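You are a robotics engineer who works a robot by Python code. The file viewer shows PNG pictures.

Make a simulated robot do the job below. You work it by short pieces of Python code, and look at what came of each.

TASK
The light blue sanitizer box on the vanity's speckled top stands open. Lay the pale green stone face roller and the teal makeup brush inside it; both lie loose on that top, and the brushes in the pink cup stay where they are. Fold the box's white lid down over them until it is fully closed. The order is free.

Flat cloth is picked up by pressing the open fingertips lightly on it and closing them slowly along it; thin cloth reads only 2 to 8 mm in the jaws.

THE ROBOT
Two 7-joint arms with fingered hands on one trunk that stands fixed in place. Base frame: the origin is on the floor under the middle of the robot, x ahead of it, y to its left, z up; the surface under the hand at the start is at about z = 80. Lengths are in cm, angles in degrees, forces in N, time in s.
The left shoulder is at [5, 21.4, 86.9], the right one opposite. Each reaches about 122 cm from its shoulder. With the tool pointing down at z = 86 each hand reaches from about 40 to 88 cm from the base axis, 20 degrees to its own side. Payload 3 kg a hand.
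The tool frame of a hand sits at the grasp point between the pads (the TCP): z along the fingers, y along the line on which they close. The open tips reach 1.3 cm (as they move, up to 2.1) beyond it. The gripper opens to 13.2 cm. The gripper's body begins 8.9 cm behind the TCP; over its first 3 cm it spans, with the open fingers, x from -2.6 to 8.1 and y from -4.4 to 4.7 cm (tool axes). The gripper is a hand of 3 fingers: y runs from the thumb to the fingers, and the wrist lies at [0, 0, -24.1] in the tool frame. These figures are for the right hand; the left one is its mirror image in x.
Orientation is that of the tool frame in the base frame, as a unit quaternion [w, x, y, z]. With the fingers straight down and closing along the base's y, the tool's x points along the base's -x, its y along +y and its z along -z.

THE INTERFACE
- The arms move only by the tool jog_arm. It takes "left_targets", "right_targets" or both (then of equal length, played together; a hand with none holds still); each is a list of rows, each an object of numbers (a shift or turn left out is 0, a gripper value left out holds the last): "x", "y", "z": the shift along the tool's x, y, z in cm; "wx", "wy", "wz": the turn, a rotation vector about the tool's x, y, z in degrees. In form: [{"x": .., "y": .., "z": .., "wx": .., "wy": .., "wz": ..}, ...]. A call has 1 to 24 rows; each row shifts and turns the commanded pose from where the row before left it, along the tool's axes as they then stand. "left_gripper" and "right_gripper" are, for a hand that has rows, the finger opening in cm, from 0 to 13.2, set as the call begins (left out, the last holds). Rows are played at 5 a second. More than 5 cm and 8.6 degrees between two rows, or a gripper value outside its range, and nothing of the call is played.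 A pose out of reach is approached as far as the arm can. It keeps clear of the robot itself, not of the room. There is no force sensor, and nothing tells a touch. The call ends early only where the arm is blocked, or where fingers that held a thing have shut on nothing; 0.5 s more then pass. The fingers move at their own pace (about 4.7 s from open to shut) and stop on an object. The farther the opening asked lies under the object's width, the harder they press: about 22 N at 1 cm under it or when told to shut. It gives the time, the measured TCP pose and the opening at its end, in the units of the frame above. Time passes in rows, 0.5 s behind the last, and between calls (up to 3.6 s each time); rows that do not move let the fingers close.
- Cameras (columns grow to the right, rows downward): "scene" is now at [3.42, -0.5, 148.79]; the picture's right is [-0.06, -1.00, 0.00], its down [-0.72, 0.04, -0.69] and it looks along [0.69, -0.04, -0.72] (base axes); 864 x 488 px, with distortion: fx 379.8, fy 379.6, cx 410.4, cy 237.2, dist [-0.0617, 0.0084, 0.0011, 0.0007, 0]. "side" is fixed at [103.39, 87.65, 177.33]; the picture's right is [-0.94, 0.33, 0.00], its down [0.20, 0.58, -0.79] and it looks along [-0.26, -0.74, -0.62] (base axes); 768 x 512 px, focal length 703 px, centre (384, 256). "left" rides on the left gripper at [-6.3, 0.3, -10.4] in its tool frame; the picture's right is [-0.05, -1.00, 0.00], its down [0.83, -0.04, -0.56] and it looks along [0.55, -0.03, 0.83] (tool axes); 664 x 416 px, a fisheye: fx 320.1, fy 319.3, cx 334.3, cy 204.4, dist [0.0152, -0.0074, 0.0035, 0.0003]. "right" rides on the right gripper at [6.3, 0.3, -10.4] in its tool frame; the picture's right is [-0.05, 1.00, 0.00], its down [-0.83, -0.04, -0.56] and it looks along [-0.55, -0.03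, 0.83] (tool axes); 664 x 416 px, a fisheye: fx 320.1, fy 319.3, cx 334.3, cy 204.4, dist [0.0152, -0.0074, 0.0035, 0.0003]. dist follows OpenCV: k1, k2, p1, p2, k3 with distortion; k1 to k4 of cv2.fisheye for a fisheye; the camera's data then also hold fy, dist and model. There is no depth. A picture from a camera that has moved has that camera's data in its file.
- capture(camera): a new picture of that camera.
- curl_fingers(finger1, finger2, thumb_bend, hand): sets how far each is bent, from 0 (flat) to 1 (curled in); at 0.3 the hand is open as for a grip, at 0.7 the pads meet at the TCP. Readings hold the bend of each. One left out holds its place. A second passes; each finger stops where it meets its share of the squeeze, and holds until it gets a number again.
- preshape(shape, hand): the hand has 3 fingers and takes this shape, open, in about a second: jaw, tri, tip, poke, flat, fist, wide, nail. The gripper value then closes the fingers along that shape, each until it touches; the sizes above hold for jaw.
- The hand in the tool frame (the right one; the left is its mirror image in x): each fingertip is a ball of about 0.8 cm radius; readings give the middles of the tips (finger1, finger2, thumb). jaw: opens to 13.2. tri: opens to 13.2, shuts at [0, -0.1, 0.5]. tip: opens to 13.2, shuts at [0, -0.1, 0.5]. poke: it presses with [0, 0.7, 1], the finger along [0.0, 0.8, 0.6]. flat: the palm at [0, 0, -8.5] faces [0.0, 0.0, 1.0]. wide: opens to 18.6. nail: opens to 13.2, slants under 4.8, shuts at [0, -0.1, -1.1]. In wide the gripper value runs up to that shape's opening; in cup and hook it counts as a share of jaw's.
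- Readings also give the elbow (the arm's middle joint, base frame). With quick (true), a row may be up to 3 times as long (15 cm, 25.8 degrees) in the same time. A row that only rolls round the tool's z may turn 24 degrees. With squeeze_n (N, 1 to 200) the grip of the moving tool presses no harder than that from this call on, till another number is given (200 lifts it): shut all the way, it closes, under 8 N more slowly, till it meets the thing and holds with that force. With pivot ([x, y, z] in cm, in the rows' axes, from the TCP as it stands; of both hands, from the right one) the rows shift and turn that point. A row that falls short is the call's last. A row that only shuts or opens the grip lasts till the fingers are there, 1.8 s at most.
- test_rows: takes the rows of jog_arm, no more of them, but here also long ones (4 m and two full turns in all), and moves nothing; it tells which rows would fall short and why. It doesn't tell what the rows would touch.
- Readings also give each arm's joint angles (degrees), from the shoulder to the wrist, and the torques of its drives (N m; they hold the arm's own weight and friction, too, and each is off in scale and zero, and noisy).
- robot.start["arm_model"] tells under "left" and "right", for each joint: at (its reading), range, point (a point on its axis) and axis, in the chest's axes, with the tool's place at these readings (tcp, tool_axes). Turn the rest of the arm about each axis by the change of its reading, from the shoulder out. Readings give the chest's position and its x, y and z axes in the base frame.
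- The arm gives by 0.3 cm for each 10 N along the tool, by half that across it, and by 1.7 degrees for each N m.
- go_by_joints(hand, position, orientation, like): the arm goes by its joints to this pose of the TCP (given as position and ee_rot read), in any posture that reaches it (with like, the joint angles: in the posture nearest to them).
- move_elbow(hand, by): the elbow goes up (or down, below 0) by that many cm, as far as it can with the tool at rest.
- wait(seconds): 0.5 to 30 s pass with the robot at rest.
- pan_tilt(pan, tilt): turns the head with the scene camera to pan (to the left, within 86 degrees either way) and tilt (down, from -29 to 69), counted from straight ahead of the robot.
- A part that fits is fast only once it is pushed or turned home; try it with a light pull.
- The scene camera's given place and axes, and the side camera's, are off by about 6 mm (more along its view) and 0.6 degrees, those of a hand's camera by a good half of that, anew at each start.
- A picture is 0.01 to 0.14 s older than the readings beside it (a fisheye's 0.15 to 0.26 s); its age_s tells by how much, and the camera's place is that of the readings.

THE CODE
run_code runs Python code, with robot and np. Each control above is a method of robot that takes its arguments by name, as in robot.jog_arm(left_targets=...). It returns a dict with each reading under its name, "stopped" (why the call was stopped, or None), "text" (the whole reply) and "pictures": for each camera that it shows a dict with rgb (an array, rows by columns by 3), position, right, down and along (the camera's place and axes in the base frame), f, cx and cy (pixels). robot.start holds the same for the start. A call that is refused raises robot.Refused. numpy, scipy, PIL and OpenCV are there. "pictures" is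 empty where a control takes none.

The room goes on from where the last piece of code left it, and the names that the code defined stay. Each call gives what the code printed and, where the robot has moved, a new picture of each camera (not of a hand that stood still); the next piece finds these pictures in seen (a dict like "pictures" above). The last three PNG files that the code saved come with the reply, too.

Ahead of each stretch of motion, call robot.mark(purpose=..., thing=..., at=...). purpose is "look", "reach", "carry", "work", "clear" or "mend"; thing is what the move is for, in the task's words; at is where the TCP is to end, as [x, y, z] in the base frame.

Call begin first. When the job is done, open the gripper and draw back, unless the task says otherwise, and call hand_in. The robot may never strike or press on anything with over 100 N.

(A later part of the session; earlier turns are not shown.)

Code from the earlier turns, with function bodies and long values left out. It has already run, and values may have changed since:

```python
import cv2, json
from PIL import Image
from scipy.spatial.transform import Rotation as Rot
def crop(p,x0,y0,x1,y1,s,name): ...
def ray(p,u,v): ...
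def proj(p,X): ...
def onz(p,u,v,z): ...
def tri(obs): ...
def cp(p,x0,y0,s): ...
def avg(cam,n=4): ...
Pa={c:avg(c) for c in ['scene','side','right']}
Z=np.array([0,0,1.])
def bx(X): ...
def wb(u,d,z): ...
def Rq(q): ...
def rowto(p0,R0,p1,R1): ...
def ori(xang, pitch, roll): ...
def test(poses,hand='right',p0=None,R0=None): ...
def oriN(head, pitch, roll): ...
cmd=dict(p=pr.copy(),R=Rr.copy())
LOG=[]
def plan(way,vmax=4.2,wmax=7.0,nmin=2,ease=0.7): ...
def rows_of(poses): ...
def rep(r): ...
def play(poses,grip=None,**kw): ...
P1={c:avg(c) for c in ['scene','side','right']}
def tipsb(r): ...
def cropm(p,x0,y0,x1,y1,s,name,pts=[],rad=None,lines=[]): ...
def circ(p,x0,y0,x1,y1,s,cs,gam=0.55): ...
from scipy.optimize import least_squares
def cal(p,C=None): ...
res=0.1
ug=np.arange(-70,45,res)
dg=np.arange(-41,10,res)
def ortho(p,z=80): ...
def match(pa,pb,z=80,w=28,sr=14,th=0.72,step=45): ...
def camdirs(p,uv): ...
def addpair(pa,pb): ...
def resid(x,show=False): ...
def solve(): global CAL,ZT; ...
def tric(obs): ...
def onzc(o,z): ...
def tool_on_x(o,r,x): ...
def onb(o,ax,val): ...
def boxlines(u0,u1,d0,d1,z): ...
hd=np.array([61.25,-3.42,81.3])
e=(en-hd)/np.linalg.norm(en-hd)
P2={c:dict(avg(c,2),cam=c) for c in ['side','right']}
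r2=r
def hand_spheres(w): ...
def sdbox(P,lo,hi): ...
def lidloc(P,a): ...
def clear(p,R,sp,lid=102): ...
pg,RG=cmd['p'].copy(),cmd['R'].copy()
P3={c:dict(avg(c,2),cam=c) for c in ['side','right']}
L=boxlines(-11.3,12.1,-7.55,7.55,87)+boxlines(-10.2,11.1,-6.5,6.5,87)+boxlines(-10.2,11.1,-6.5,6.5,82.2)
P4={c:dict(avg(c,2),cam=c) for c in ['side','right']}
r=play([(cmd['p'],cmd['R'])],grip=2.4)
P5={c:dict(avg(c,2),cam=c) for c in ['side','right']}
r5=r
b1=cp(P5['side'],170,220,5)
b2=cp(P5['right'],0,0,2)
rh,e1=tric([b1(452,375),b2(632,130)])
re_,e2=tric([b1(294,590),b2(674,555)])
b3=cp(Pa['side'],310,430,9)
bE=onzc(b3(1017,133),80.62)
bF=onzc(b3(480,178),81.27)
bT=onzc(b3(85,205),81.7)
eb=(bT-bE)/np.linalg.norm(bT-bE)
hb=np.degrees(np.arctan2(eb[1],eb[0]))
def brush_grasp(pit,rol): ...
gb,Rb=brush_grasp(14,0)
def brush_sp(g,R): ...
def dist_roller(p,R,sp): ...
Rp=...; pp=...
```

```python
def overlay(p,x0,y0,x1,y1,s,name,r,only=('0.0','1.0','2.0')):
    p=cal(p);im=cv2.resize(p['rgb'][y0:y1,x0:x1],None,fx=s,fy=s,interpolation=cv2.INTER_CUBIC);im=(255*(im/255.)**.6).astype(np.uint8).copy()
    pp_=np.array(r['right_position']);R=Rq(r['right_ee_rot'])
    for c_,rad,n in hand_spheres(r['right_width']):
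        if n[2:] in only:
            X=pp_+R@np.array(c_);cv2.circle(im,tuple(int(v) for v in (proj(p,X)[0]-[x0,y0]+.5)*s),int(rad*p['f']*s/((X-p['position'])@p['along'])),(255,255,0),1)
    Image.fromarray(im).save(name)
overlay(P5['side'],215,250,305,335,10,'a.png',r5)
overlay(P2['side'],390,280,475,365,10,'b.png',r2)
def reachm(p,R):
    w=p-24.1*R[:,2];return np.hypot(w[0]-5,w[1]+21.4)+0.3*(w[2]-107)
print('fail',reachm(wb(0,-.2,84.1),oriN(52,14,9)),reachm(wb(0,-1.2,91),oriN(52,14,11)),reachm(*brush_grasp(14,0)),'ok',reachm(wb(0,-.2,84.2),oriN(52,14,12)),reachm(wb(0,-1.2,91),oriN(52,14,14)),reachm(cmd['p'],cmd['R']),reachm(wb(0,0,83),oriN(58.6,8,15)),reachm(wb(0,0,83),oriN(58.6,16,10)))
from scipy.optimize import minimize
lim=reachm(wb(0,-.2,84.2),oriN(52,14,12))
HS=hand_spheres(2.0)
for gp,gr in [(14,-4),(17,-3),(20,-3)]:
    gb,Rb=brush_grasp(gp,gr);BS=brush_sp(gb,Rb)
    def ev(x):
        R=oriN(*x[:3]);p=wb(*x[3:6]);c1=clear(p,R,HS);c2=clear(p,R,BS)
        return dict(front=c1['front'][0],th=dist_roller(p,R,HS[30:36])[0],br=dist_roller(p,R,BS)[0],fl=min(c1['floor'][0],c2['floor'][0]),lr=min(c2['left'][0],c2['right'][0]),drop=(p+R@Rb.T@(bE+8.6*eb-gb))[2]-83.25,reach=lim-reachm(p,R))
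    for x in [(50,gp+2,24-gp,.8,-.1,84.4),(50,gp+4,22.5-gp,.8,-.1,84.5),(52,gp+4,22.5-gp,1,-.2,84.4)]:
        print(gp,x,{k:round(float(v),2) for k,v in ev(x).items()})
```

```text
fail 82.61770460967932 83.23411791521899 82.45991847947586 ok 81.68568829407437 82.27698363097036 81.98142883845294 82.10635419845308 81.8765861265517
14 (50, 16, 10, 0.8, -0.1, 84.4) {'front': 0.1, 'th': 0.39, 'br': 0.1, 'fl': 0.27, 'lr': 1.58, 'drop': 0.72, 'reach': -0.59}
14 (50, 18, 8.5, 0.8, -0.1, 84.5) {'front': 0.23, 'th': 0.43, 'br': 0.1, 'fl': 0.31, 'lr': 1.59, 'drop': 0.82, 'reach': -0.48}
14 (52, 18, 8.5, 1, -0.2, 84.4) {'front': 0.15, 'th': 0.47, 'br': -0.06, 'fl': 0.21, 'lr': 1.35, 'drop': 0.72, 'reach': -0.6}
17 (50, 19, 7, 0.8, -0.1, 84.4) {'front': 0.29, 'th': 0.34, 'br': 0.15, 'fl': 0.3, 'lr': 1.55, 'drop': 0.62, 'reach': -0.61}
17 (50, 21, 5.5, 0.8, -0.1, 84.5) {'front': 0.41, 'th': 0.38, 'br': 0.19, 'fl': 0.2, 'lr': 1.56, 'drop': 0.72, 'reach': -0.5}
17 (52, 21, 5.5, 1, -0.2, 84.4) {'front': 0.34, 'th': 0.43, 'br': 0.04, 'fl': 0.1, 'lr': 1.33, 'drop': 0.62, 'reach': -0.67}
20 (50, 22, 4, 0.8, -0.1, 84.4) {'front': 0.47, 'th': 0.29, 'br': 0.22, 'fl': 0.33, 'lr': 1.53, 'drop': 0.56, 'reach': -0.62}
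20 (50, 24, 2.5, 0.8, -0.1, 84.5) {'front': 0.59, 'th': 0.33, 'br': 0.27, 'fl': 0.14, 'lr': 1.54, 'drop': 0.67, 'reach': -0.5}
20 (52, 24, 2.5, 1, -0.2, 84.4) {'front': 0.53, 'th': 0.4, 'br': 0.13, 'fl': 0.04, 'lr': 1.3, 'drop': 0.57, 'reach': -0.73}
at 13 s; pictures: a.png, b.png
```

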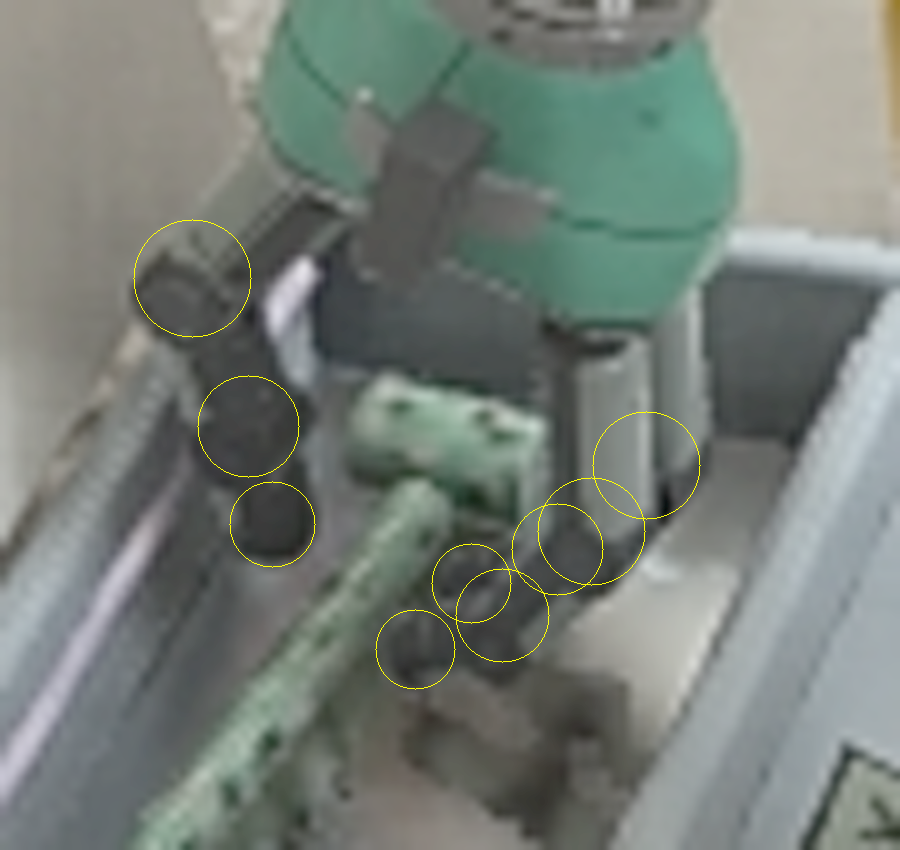

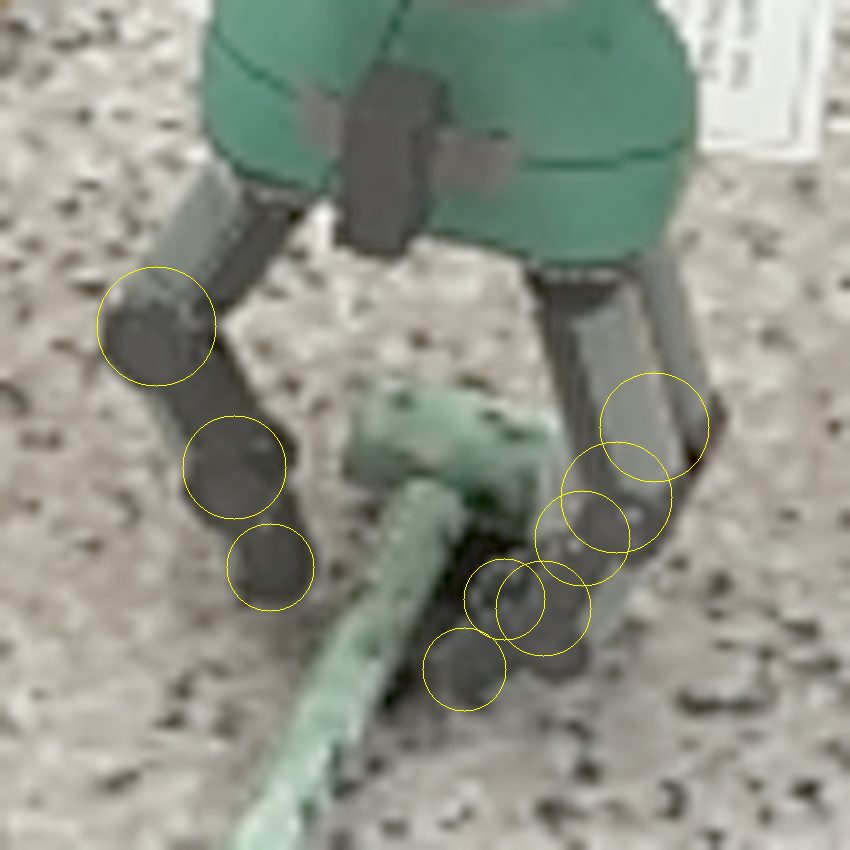

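```python
gb,Rb=brush_grasp(19,-3)
hb_=gb-7*Rb[:,2]
up1=(wb(-3,-0.5,90.5),oriN(48,11,15))
print([round(reachm(*w),2) for w in [up1,(wb(4,-11,92.5),oriN(25,17,5)),(hb_,Rb),(gb,Rb)]])
robot.mark(purpose='clear',thing='pale green stone face roller',at=up1[0].tolist())
poses=plan([(wb(-3.1,1.7,86.5),oriN(50,8.5,17.5)),up1],vmax=2.6,ease=0.7)
for p_,R_ in poses:print(bx(p_),min((v[0],k,v[1]) for k,v in clear(p_,R_,hand_spheres(2.3)).items()),dist_roller(p_,R_,hand_spheres(2.3)))
r=play(poses)
if r is not None and r['stopped'] is None:
    robot.mark(purpose='reach',thing='teal makeup brush',at=gb.tolist())
    poses=plan([(wb(1,-7,92),oriN(35,16,8)),(wb(14,-23,91.5),oriN(2,19,-1)),(hb_,Rb)],vmax=3.6)
    cl=[min((v[0],k,v[1]) for k,v in clear(p_,R_,hand_spheres(3.2)).items()) for p_,R_ in poses];print(cl[:5],[round(reachm(*w),1) for w in poses])
    if min(cl)[0]>1: r=play(poses,grip=3.3)
P6={c:dict(avg(c,2),cam=c) for c in ['side','right']};r6=r
cropm(cal(P6['right']),160,0,500,300,3,'b.png',tipsb(r)+[bE,bF,bT],.8)
```

```text
[np.float64(81.54), np.float64(78.63), np.float64(79.99), np.float64(79.92)]
[-3.01  2.09 85.39] (0.91, 'tube', 'th0.0') (1.02, 'f10.0')
[-3.15  1.26 87.54] (2.4, 'back', 'th0.0') (2.42, 'f10.0')
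[-3.09  0.14 89.57] (3.07, 'front', 'f11.0') (4.38, 'f10.0')
[-3.  -0.5 90.5] (3.42, 'front', 'f11.0') (5.45, 'f10.0')
4 rows
t 14.6 stopped None p [ 91.94 -16.38  90.32] box [-3.24 -0.47 90.32] err [-0.1  -0.22 -0.18] rot err [ 0.01  0.2  -0.17] w 2.23
 tips tool [[1.16, 1.89, 0.6], [-1.26, 2.01, 0.49], [0.09, -2.12, 0.5]] bend [0.62, 0.63, 0.63]
 tips base [array([ 90.05, -16.07,  89.05]), array([ 91.43, -14.14,  89.56]), array([ 93.57, -17.83,  90.38])]
 tips box [array([-3.96, -2.25, 89.05]), array([-1.59, -2.08, 89.56]), array([-3.63,  1.67, 90.38])]
 q [-7.7, 24.9, 2.1, 1.2, -4.0, 27.4, -136.1] tau [-0.08, -26.02, -0.29, -6.47, 0.04, -0.47, -0.02] elbow [57.64, -16.71, 118.36]
[(2.65, 'front', 'f10.0'), (2.76, 'front', 'f10.0'), (3.96, 'front', 'f10.0'), (4.05, 'front', 'th0.0'), (5.28, 'front', 'th0.0')] [np.float64(81.1), np.float64(80.2), np.float64(79.1), np.float64(78.3), np.float64(77.6), np.float64(77.2), np.float64(77.2), np.float64(77.4), np.float64(77.9), np.float64(78.6), np.float64(79.5), np.float64(80.0)]
12 rows
t 17.5 stopped None p [79.67 20.06 88.29] box [ 21.47 -29.93  88.29] err [-0.    0.   -0.07] rot err [ 0.22 -0.05  0.23] w 3.11
 tips tool [[1.22, 2.42, 0.55], [-1.19, 2.54, 0.52], [0.0, -2.64, 0.45]] bend [0.6, 0.6, 0.6]
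 tips base [array([79.21, 22.67, 87.49]), array([81.45, 22.29, 88.31]), array([79.29, 17.47, 87.73])]
 tips box [array([ 23.45, -31.68,  87.49]), array([ 24.3 , -29.58,  88.31]), array([ 19.06, -28.9 ,  87.73])]
 q [-29.8, 24.0, -2.5, 3.6, -10.4, 26.1, -42.7] tau [-0.74, -22.5, 0.35, -16.63, -0.06, 1.53, -0.25] elbow [49.08, 7.11, 118.35]
at 18 s; pictures: scene, right, side, b.png
```

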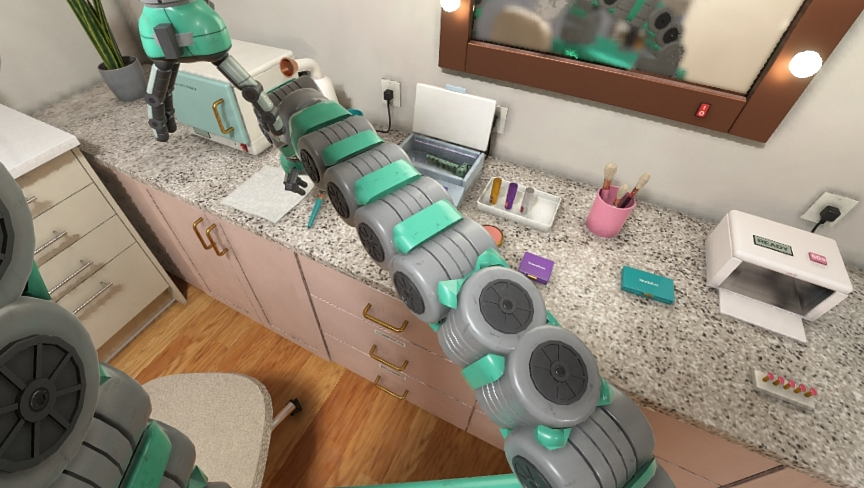

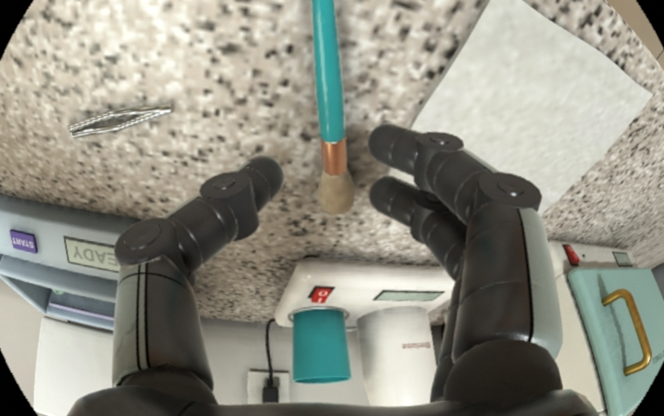

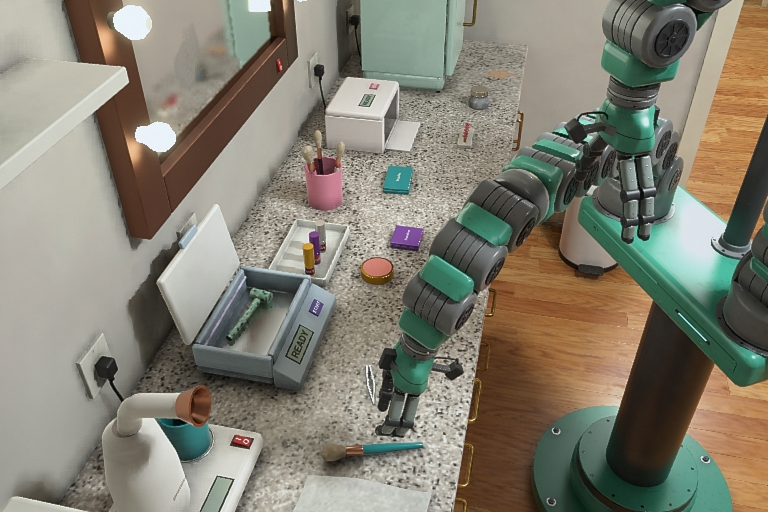

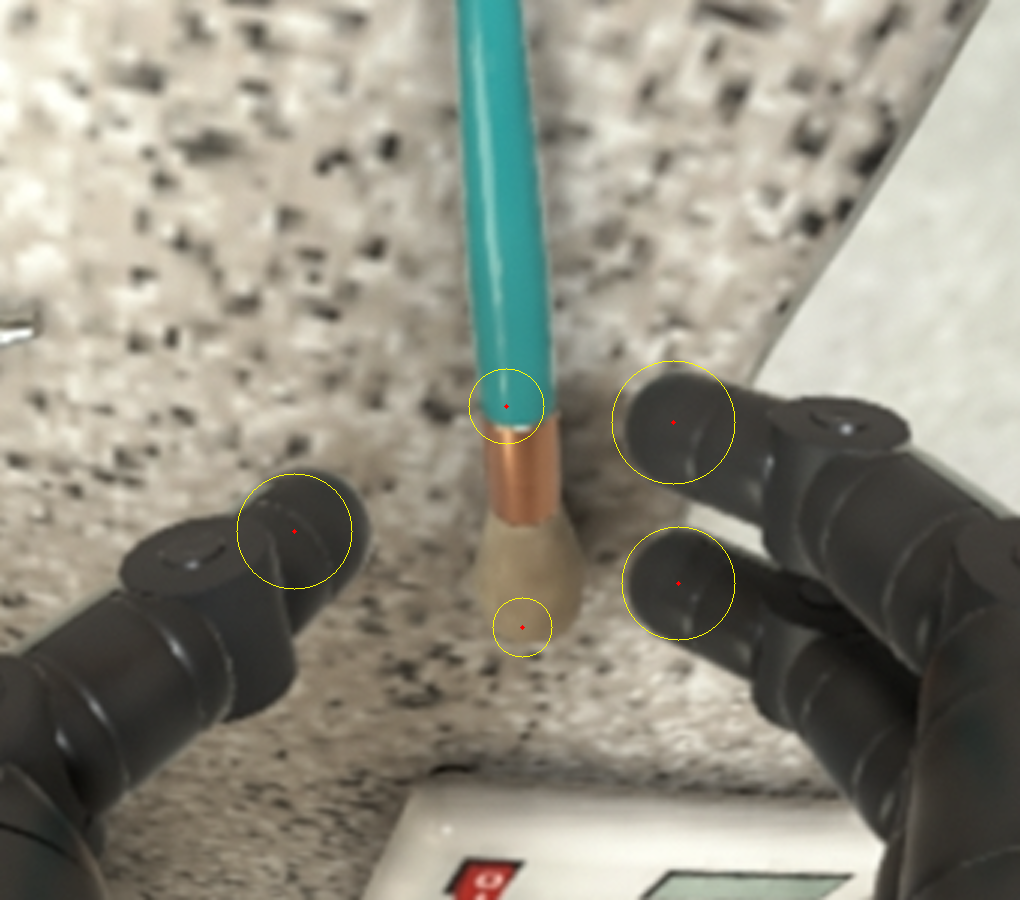

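```python
gb2=gb+0.05*Rb[:,1]
r=play(plan([(gb2-3*Rb[:,2],Rb),(gb2,Rb)],vmax=2.2,ease=0.5))
if r is not None and r['stopped'] is None and np.linalg.norm(np.array(r['right_position'])-gb2)<0.35:
    pre=r['pictures']
    r=play([(cmd['p'],cmd['R'])],grip=0,squeeze_n=10)
P7={c:dict(avg(c,2),cam=c) for c in ['side','right']};r7=r
cropm(cal(P7['side']),300,380,450,490,7,'a.png',tipsb(r)+[bE,bF,bT])
```

```text
5 rows
t 19.0 stopped None p [82.   19.98 81.76] box [ 22.62 -27.9   81.76] err [ 0.02 -0.02  0.01] rot err [ 0.2  -0.29  0.24] w 3.16
 tips tool [[1.14, 2.23, 0.52], [-1.19, 2.54, 0.52], [0.0, -2.64, 0.45]] bend [0.61, 0.6, 0.6]
 tips base [array([81.57, 22.39, 81.01]), array([83.78, 22.21, 81.79]), array([81.62, 17.39, 81.2 ])]
 tips box [array([ 24.44, -29.52,  81.01]), array([ 25.45, -27.55,  81.79]), array([ 20.21, -26.87,  81.2 ])]
 q [-28.8, 27.1, -2.5, 1.5, -10.9, 25.8, -43.3] tau [0.57, -17.52, 1.8, 2.92, -0.38, 0.36, 0.0] elbow [51.58, 7.7, 112.35]
1 rows
t 20.7 stopped None p [82.1  20.06 81.72] box [ 22.74 -27.86  81.72] err [ 0.12  0.06 -0.03] rot err [-0.03 -0.27  0.28] w 0.74
 tips tool [[1.21, 1.56, 0.54], [-1.31, 1.45, 0.65], [-0.09, -1.24, 0.49]] bend [0.65, 0.66, 0.69]
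 tips base [array([81.47, 21.83, 80.9 ]), array([83.81, 21.2 , 81.62]), array([82.1 , 18.82, 81.22])]
 tips box [array([ 23.92, -29.31,  80.9 ]), array([ 24.6 , -26.99,  81.62]), array([ 21.68, -27.21,  81.22])]
 q [-28.8, 27.0, -2.5, 1.6, -11.0, 25.7, -43.2] tau [0.07, -10.74, 1.06, 6.76, -0.24, 2.06, 0.0] elbow [51.48, 7.52, 112.42]
at 21 s; pictures: scene, right, side, a.png
```

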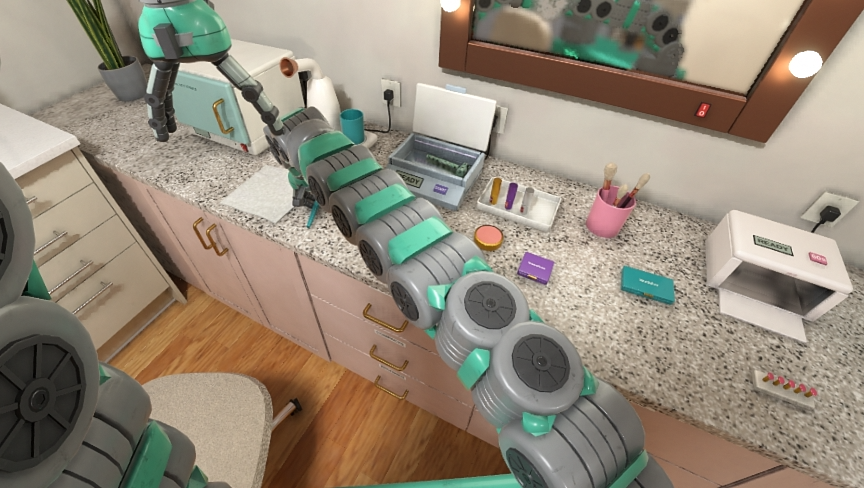

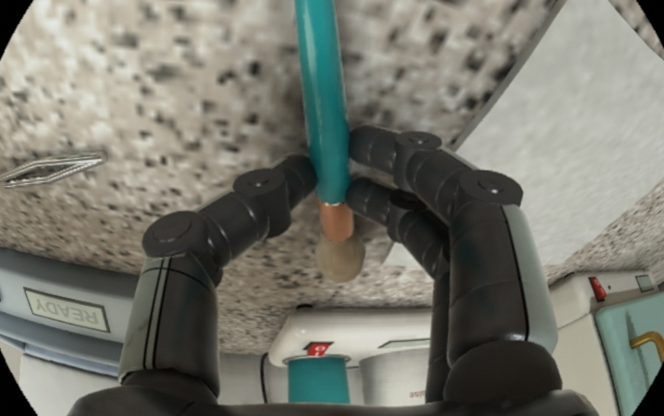

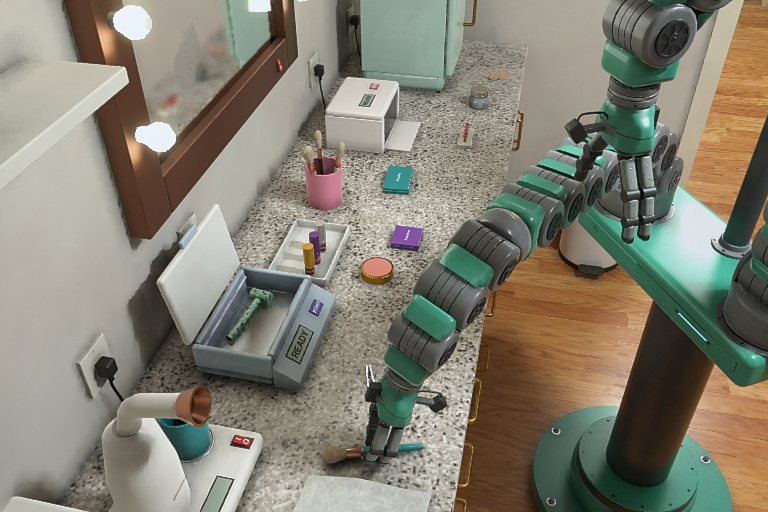

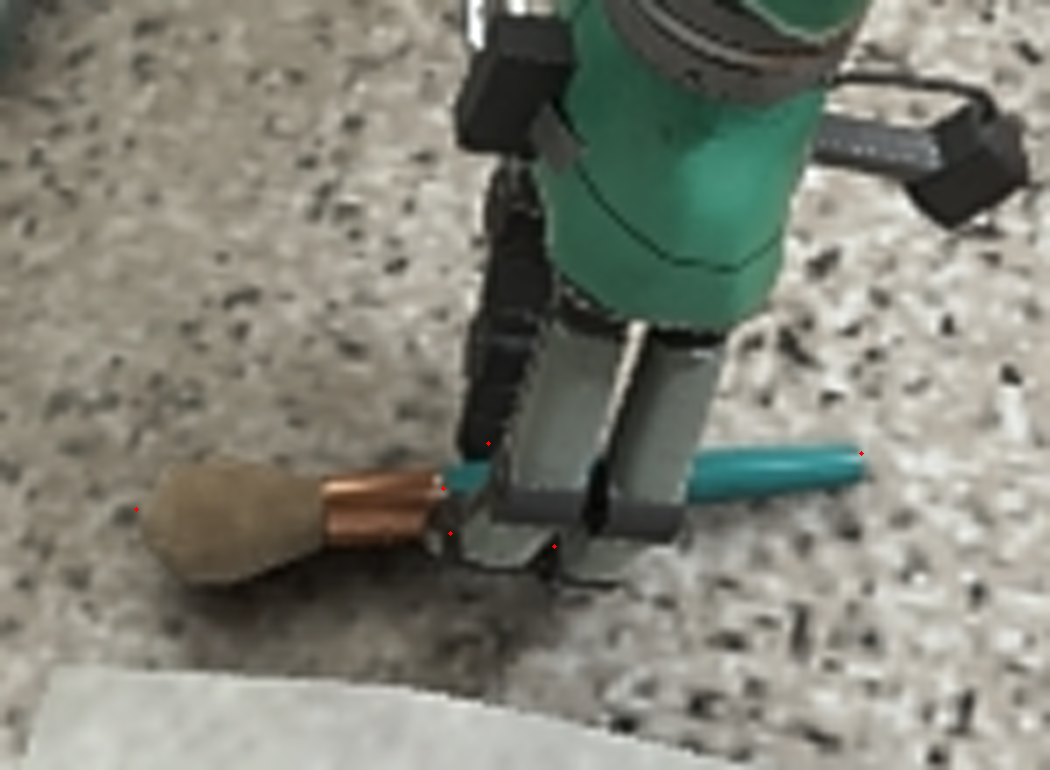

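```python
pgb,RGb=np.array(r['right_position']),cmd['R'].copy()
BS=[(c_+[0,.15,0],a,b) for c_,a,b in brush_sp(pgb,RGb)]
Rp=oriN(49,22,5);pp=wb(0.9,-0.05,84.4)
over=(wb(-0.2,0.0,89.8),oriN(49,22,7))
print(reachm(pp,Rp),reachm(*over))
robot.mark(purpose='carry',thing='teal makeup brush',at=pp.tolist())
p0=cmd['p'].copy()
way=[(p0+[-.3,-.1,3],RGb),(wb(18.5,-24.5,89.5),oriN(-2,20,-2)),(wb(8,-13,92),oriN(27,21,2)),(wb(1,-3.2,91.8),oriN(46,22,6)),over]
poses=[(p0+[0,0,0.6],RGb)]+plan(way,vmax=3.0,ease=0.75)
for p_,R_ in poses[-8:]:print(bx(p_),round(reachm(p_,R_),1),min((v[0],k,v[1]) for k,v in clear(p_,R_,BS+hand_spheres(1.3)).items()))
print(test(poses[-1:]+[(pp,Rp)],p0=cmd['p'],R0=cmd['R'])[0])
r=play(poses)
P8={c:dict(avg(c,2),cam=c) for c in ['side','right']};r8=r
def held(r,SP): return [np.array(r['right_position'])+Rq(r['right_ee_rot'])@s[0] for s in SP]
cropm(cal(P8['side']),170,220,345,400,5,'a.png',held(r,BS))
cropm(cal(P8['right']),0,0,664,416,2,'b.png',held(r,BS)+[rh,re_],lines=L)
```

```text
82.01045691432448 82.47633227637846
[  9.46 -14.75  91.94] 78.3 (5.35, 'front', 'brush15')
[  7.66 -12.59  92.  ] 78.5 (4.25, 'front', 'brush15')
[  5.9  -10.39  91.99] 78.8 (3.8, 'front', 'brush15')
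[ 4.18 -8.16 91.96] 79.3 (3.57, 'front', 'brush6')
[ 2.57 -5.85 91.9 ] 80.0 (2.98, 'front', 'brush0')
[ 1.13 -3.44 91.81] 81.0 (3.15, 'front', 'brush0')
[ 0.14 -1.11 90.71] 82.0 (2.71, 'right', 'brush0')
[-0.2 -0.  89.8] 82.5 (1.85, 'right', 'brush0')
None
17 rows
t 22.2 stopped stopped in row 6 (right hand): the held thing left the tool; the commanded pose is now the measured one p [82.8  14.49 89.32] box [ 18.35 -24.36  89.32] err [-11.13  28.52  -0.48] rot err [10.46  4.14 50.13] w 0.01
 tips tool [[1.16, 0.62, 0.53], [-1.25, 0.47, 0.42], [-0.01, -0.45, 0.4]] bend [0.71, 0.71, 0.7]
 tips base [array([81.91, 15.16, 88.44]), array([84.13, 14.92, 89.37]), array([82.93, 14.05, 88.93])]
 tips box [array([ 18.46, -25.47,  88.44]), array([ 19.41, -23.45,  89.37]), array([ 18.04, -24.01,  88.93])]
 q [-24.1, 23.0, -2.7, 5.0, -7.0, 24.4, -57.8] tau [-0.42, -26.22, 0.2, -5.56, -0.23, -0.72, 0.04] elbow [51.06, 2.52, 120.17]
at 22 s; pictures: scene, right, side, a.png, b.png
```

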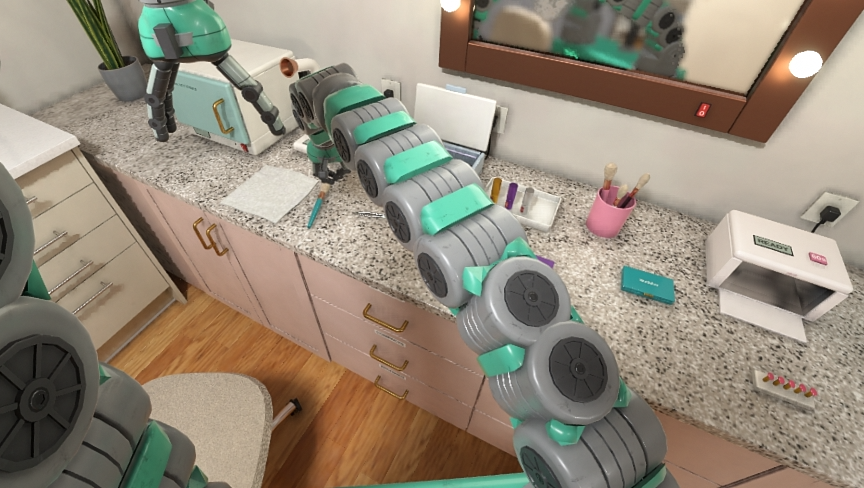

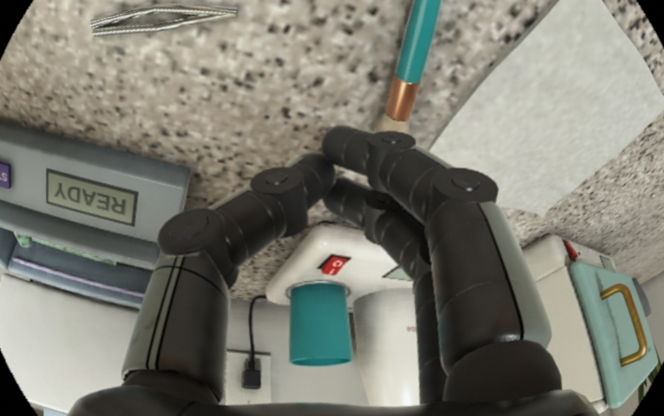

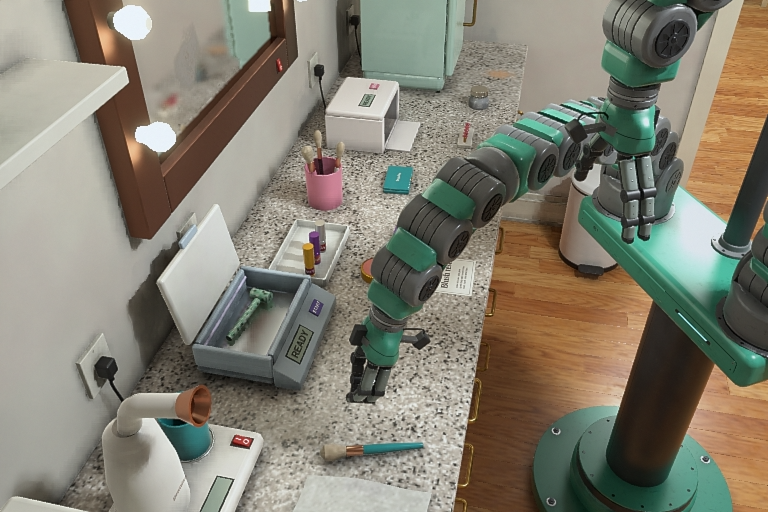

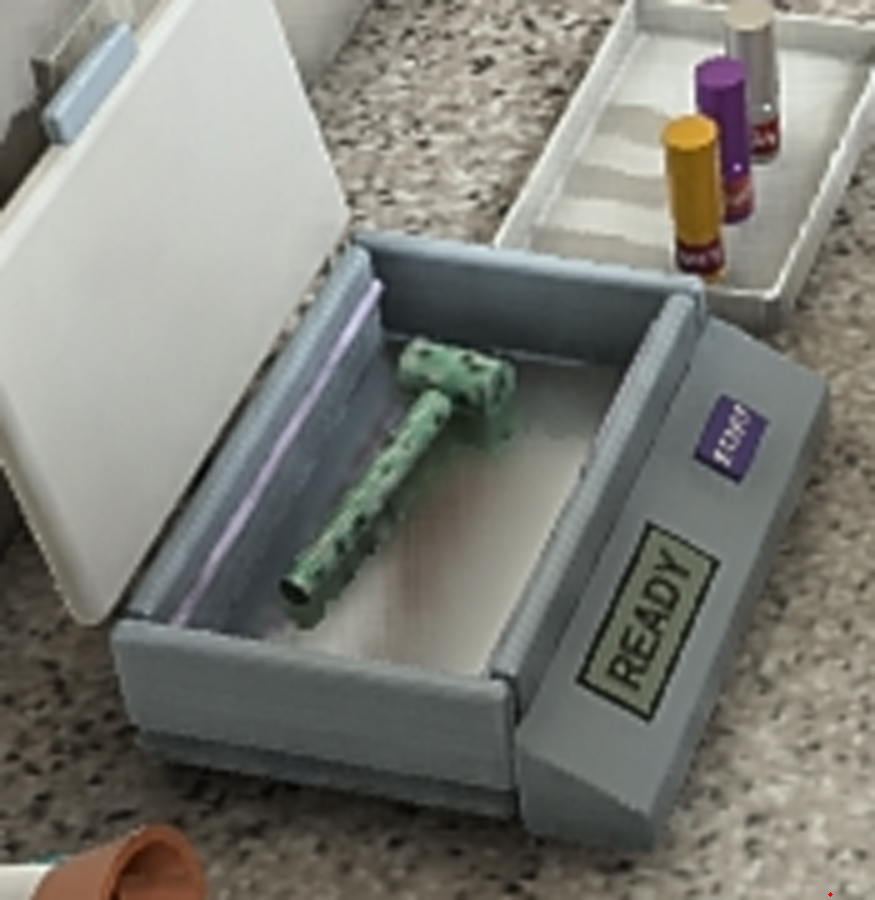

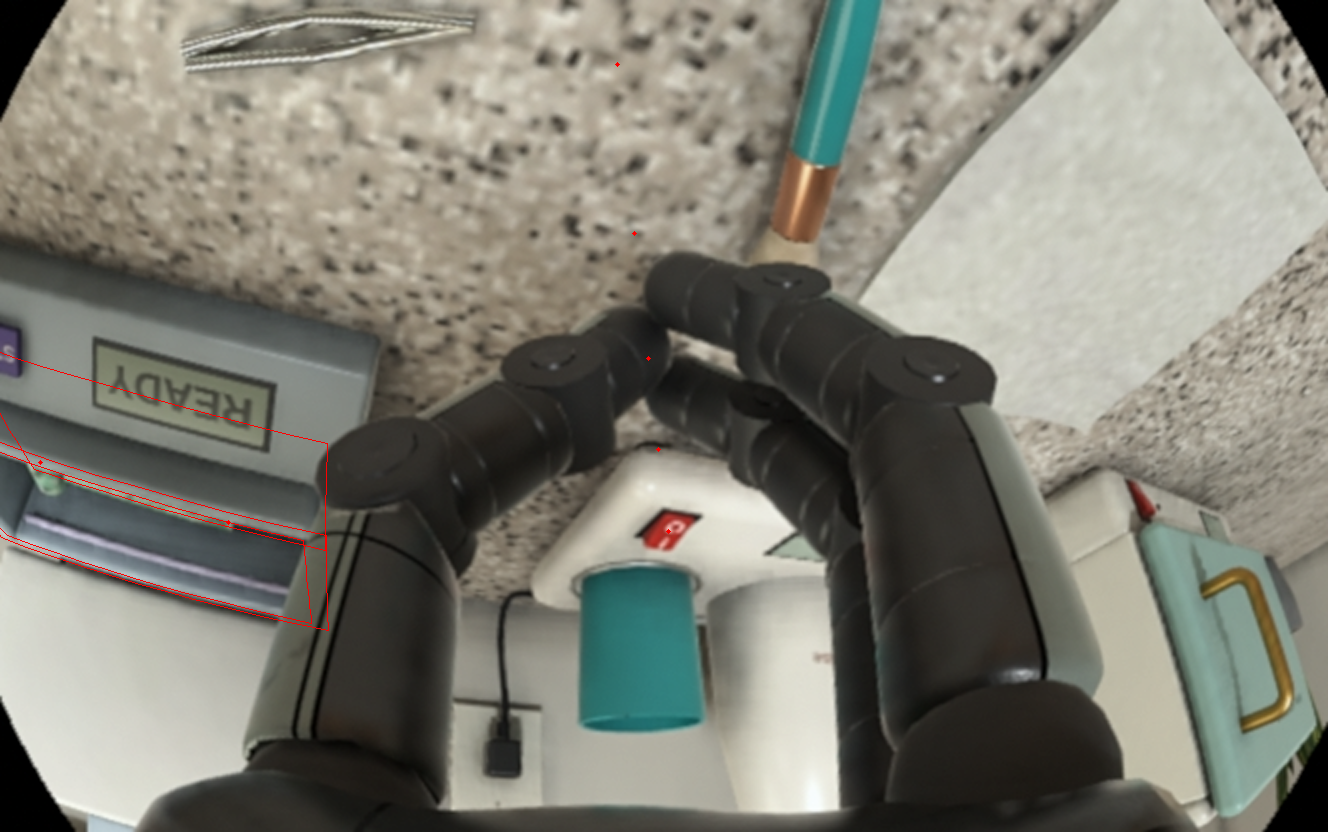

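```python
cmd['p']=np.array(r8['right_position']);cmd['R']=Rq(r8['right_ee_rot'])
def teal_edges(p,rows,x0,x1):
    im=p['rgb'].astype(float);out=[]
    for v in rows:
        s=(im[v,x0:x1,1]+im[v,x0:x1,2])/2-im[v,x0:x1,0];s=s/(im[v,x0:x1].mean(1)+15)
        th=0.22;idx=np.where(s>th)[0]
        if len(idx)<5:continue
        a,b=idx[0],idx[-1]
        out.append((x0+a-(s[a]-th)/(s[a]-s[a-1]),x0+b+(s[b]-th)/(s[b]-s[b+1]),v))
    return out
for nm,p,rows,x0,x1 in [('P6',P6['right'],range(5,135,18),280,380),('P7',P7['right'],range(5,200,20),270,380),('P8',P8['right'],range(4,75,14),370,470)]:
    q=cal(p);print(nm,q['position'])
    for a,b,v in teal_edges(p,rows,x0,x1):
        o=[]
        for z in (80.8,81.3):
            X=onz(q,(a+b)/2,v,z);o+=[(X-bE)@eb,(X-bE)@np.cross(Z,eb)]
        dia=np.linalg.norm(ray(q,a,v)[1]-ray(q,b,v)[1])*np.linalg.norm(X-q['position'])
        print('  ',v,np.array(o),round(dia,2))
Image.fromarray(circ(P7['right'],240,60,440,300,4,[])).save('a.png')
crop(P8['side'],310,430,435,475,9,'b.png')
crop(P8['right'],350,0,470,140,6,'c.png')
```

```text
P6 [70.79 22.15 96.49]
   5 [1.9  0.37 1.78 0.36] 1.01
   23 [2.88 0.36 2.72 0.35] 1.08
   41 [3.9  0.35 3.71 0.34] 1.19
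   59 [4.97 0.35 4.75 0.34] 1.27
   77 [6.11 0.34 5.85 0.33] 1.35
   95 [7.32 0.34 7.03 0.33] 1.44
   113 [8.63 0.34 8.3  0.33] 1.46
   131 [10.06  0.34  9.68  0.33] 1.49
P7 [73.33 22.   89.89]
   5 [2.37 0.33 2.25 0.33] 1.01
   25 [3.   0.33 2.84 0.33] 1.05
   45 [3.67 0.33 3.47 0.33] 1.12
   65 [4.37 0.35 4.14 0.35] 1.16
   85 [5.12 0.35 4.85 0.35] 1.22
   105 [5.94 0.37 5.62 0.37] 1.26
   125 [6.83 0.43 6.47 0.42] 1.4
   145 [7.82 0.42 7.4  0.42] 1.49
   165 [8.91 0.33 8.43 0.33] 1.48
   185 [10.19  0.42  9.64  0.42] 1.58
P8 [73.61 15.17 97.24]
   4 [ 5.52 -0.02  5.41 -0.21] 1.35
   18 [ 6.36  0.    6.23 -0.19] 1.42
   32 [ 7.22  0.05  7.06 -0.15] 1.49
   46 [ 8.12  0.06  7.94 -0.13] 1.51
   60 [ 9.05  0.09  8.84 -0.1 ] 1.51
   74 [10.02  0.14  9.78 -0.05] 1.48
at 22 s; pictures: a.png, b.png, c.png
```

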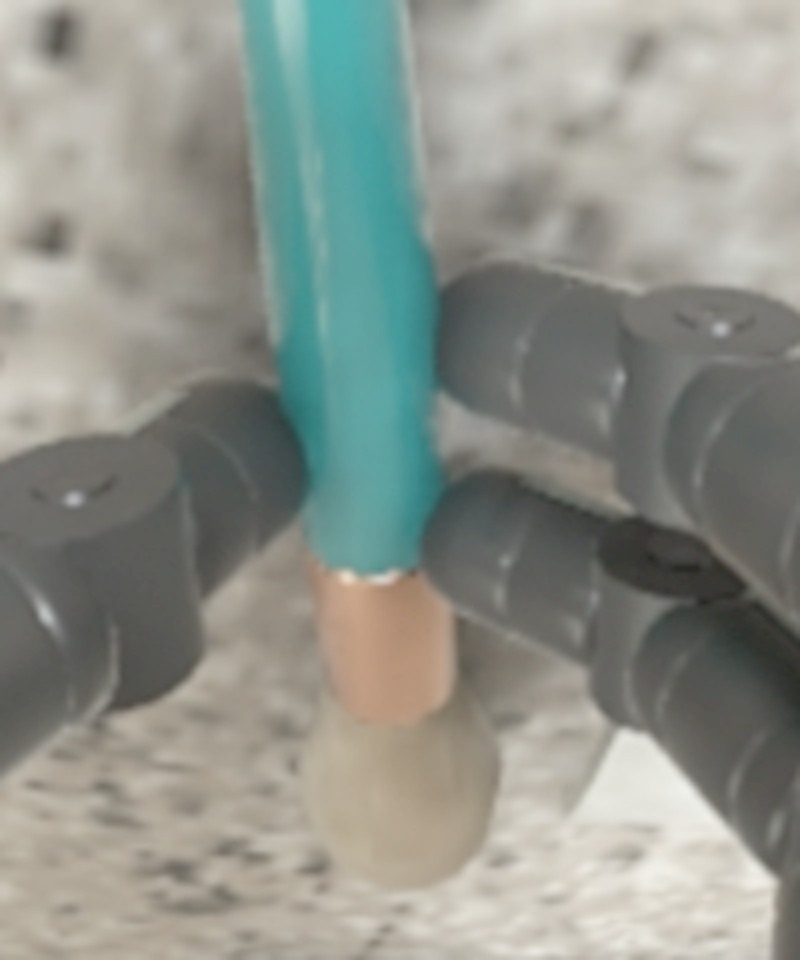

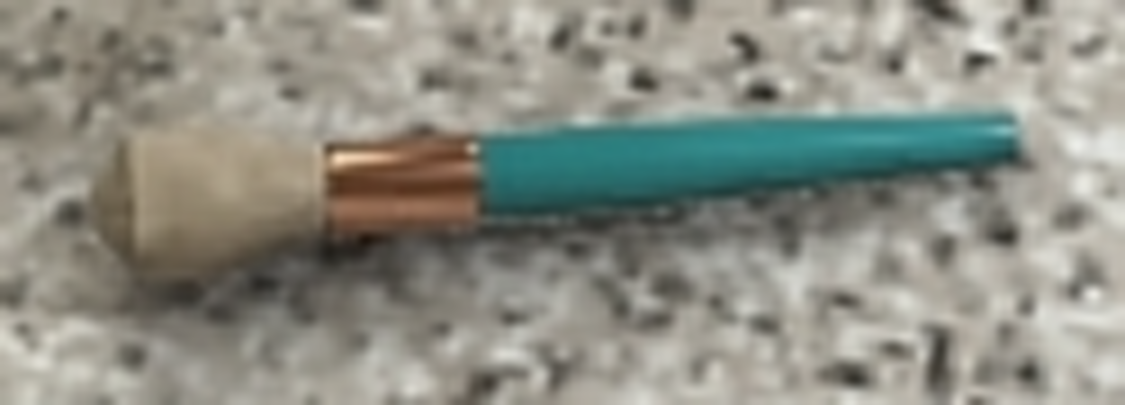

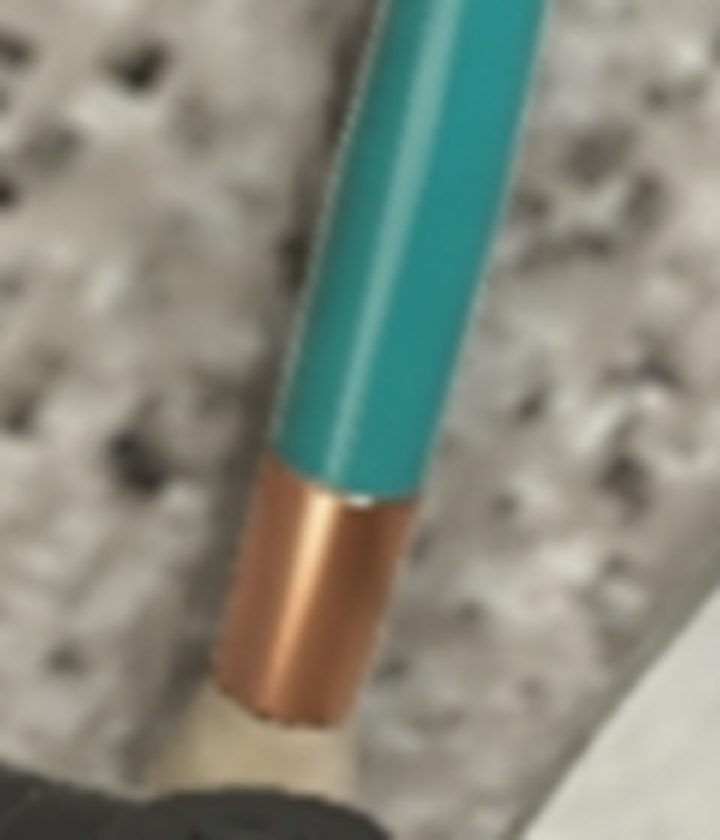

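```python
def match_q(qa,qb,z,w=20,sr=8,th=0.7,step=16):
    ia,a=ortho(qa,z);ib,b=ortho(qb,z);out=[]
    c=bx(qb['position'])
    for j in range(w+sr,a.shape[0]-w-sr,step):
        for i in range(w+sr,a.shape[1]-w-sr,step):
            if np.hypot(ug[i]-c[0],dg[j]-c[1])>24:continue
            t=a[j-w:j+w+1,i-w:i+w+1]
            if min(t[:w,:w].std(),t[w:,:w].std(),t[:w,w:].std(),t[w:,w:].std())<2.5:continue
            cc=ia[j-w:j+w+1,i-w:i+w+1].astype(float)
            if (cc[...,0]-cc[...,2]).std()>6 or (cc[...,0]-cc[...,1]).std()>5:continue
            m=cv2.matchTemplate(b[j-w-sr:j+w+sr+1,i-w-sr:i+w+sr+1],t,cv2.TM_CCOEFF_NORMED)
            y,x=np.unravel_index(m.argmax(),m.shape)
            if m[y,x]<th or y in(0,2*sr) or x in (0,2*sr):continue
            dx=.5*(m[y,x-1]-m[y,x+1])/(m[y,x-1]-2*m[y,x]+m[y,x+1]);dy=.5*(m[y-1,x]-m[y+1,x])/(m[y-1,x]-2*m[y,x]+m[y+1,x])
            out.append((*wb(ug[i],dg[j],z),*proj(qb,wb(ug[i]+(x+dx-sr)*res,dg[j]+(y+dy-sr)*res,z))[0]))
    return np.array(out)
def register(p):
    q=cal(p);m=match_q(cal(Pa['side']),q,ZT)
    def mk(x):
        qq=dict(q);qq['position']=q['position']+x[:3];Rm=Rot.from_rotvec(x[3:],degrees=True).as_matrix()
        for k in('right','down','along'):qq[k]=Rm@q[k]
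        return qq
    s=least_squares(lambda x:np.r_[((proj(mk(x),m[:,:3])-m[:,3:])/1.5).ravel(),x[:3]/.4,x[3:]/.4],np.zeros(6),loss='soft_l1',diff_step=None,x_scale=1)
    print(len(m),s.x,np.abs(s.fun[:-6]).mean()*1.5);return mk(s.x)
Q={}
for nm,PP in [('P1',P1),('P2',P2),('P6',P6),('P7',P7),('P8',P8)]:
    print(nm,end=' ');Q[nm]=register(PP['right'])
for nm,p,rows,x0,x1 in [('P6',P6['right'],range(5,135,25),280,380),('P7',P7['right'],range(5,120,25),270,380),('P8',P8['right'],range(4,75,14),370,470)]:
    q=Q[nm];print(nm)
    for a,b,v in teal_edges(p,rows,x0,x1):
        o=[]
        for z in (80.8,81.3):
            X=onz(q,(a+b)/2,v,z);o+=[(X-bE)@eb,(X-bE)@np.cross(Z,eb)]
        print('  ',v,np.array(o))
crop(P1['right'],270,280,420,355,7,'a.png')
crop(P3['right'],555,305,664,370,8,'b.png')
crop(P6['side'],310,430,435,475,9,'c.png')
```

```text
P1 88 [-0.14  0.1   0.14 -0.15  0.02 -0.17] 0.15776949135856472
P2 76 [-0.11 -0.03  0.18 -0.1  -0.19 -0.01] 0.22184108665639124
P6 66 [-0.07 -0.24  0.2  -0.25  0.22  0.38] 0.2545727802193633
P7 54 [-0.2   0.05  0.15 -0.09 -0.14 -0.12] 0.35122859189918826
P8 78 [-0.18  0.12  0.17  0.21 -0.33 -0.45] 0.16971549991854437
P6
   5 [1.89 0.08 1.77 0.06]
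   30 [3.27 0.08 3.1  0.07]
   55 [4.74 0.08 4.53 0.07]
   80 [6.33 0.07 6.07 0.06]
   105 [8.08 0.09 7.76 0.08]
   130 [10.04  0.1   9.66  0.09]
P7
   5 [2.24 0.32 2.11 0.32]
   30 [3.04 0.32 2.88 0.33]
   55 [3.91 0.33 3.69 0.33]
   80 [4.84 0.33 4.58 0.34]
   105 [5.87 0.36 5.55 0.36]
P8
   4 [ 5.51  0.19  5.4  -0.  ]
   18 [6.36 0.21 6.23 0.02]
   32 [7.24 0.25 7.08 0.06]
   46 [8.15 0.26 7.96 0.07]
   60 [9.1  0.28 8.88 0.09]
   74 [10.09  0.33  9.84  0.13]
at 22 s; pictures: a.png, b.png, c.png
```

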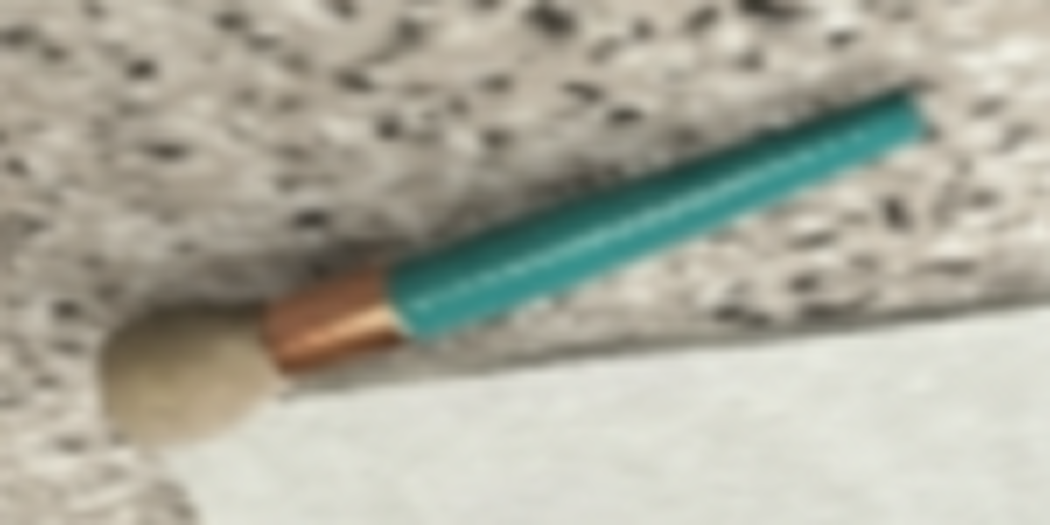

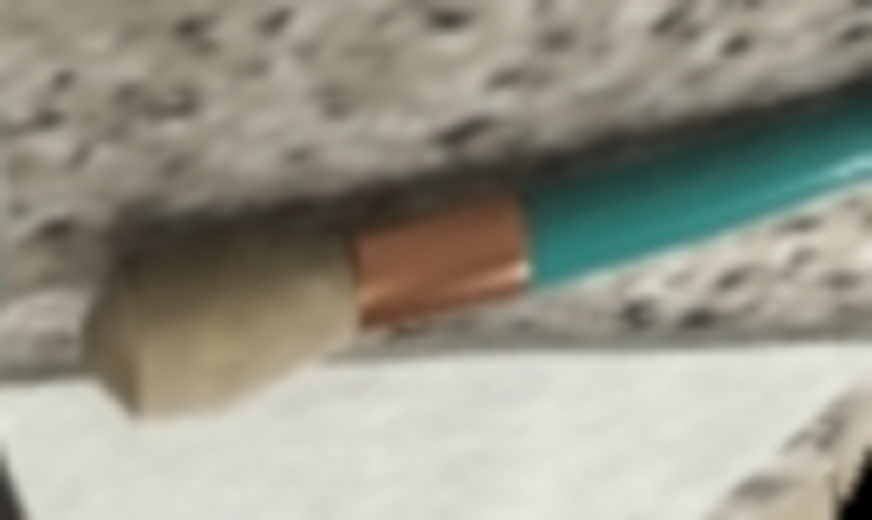

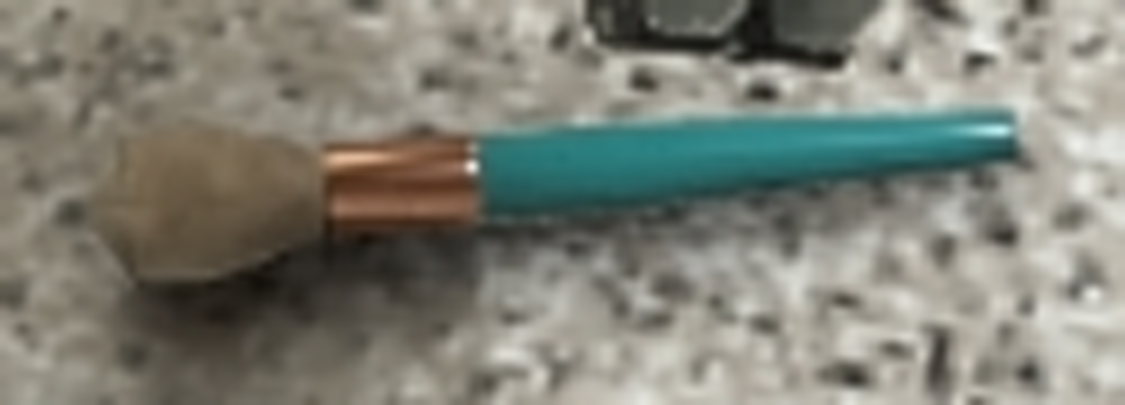

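```python
Image.fromarray(np.hstack([circ(P6['right'],190,110,480,250,2.5,[]),circ(pre['right'],190,110,480,250,2.5,[])])).save('a.png')
Image.fromarray(np.hstack([circ(P3['right'],190,110,480,250,2.5,[]),circ(P7['right'],190,110,480,250,2.5,[])])).save('b.png')
for _,x in LOG[-5:]:print(x['left_position'],x['left_joint torques'],x['left_bend'])
def brush_grasp2(pit,rol,s=8.6,w=2.5,zmin=81.0):
    R=oriN(hb,pit,rol);c=bE+s*eb+0.08*np.cross(Z,eb);g=c-.5*R[:,2]+.05*R[:,1]
    g[2]+=zmin-min((g+R@t)[2] for t in ([1.2,1.25,.53],[1.2,.8+w/2,.53],[0,-.9-w/2,.45]));return g,R
for pit,rol,s in [(10,-7,8.6),(11,-6,8.6),(11,-8,9.4),(9,-8.5,8.6)]:
    g_,R_=brush_grasp2(pit,rol,s)
    off=[(R_.T@(bE+(s+k)*eb+[0,0,-.05]-g_))[2]-.5 for k in(-1.2,0,1.2)]
    print(pit,rol,s,g_,round(reachm(g_,R_),2),np.array(off),test([(g_-4*R_[:,2],oriN(hb,pit+2,rol)),(g_,R_)],p0=cmd['p'],R0=cmd['R'])[0])
print('failed grip',np.array([(RGb.T@(bE+(8.6+k)*eb+[0,0,-.05]-gb))[2]-.5 for k in(-1.2,0,1.2)]),'roller',np.array([(RG.T@(hd+(4.3+k)*e+[0,0,-.17]-pg))[2]-.5 for k in(-1.2,0,1.2)]))
g_,R_=brush_grasp2(10,-7);BS=[(c_+[0,.08,0],a,b) for c_,a,b in brush_sp(g_,R_)];gb_old=gb;gb,Rb=g_,R_
for x in [(48,13,14,.9,.35,84.45),(47,13.5,13,.9,.35,84.45),(47,13.5,13,1.3,.45,84.5)]:
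    print(x,{k:round(float(v),2) for k,v in ev(x).items()})
```

```text
Traceback (most recent call last):
  File "code26", line 2, in <module>
    Image.fromarray(np.hstack([circ(P6['right'],190,110,480,250,2.5,[]),circ(pre['right'],190,110,480,250,2.5,[])])).save('a.png')
                                                                             ~~~^^^^^^^^^
KeyError: 'right'
at 22 s; pictures: none, as the robot has not moved
```

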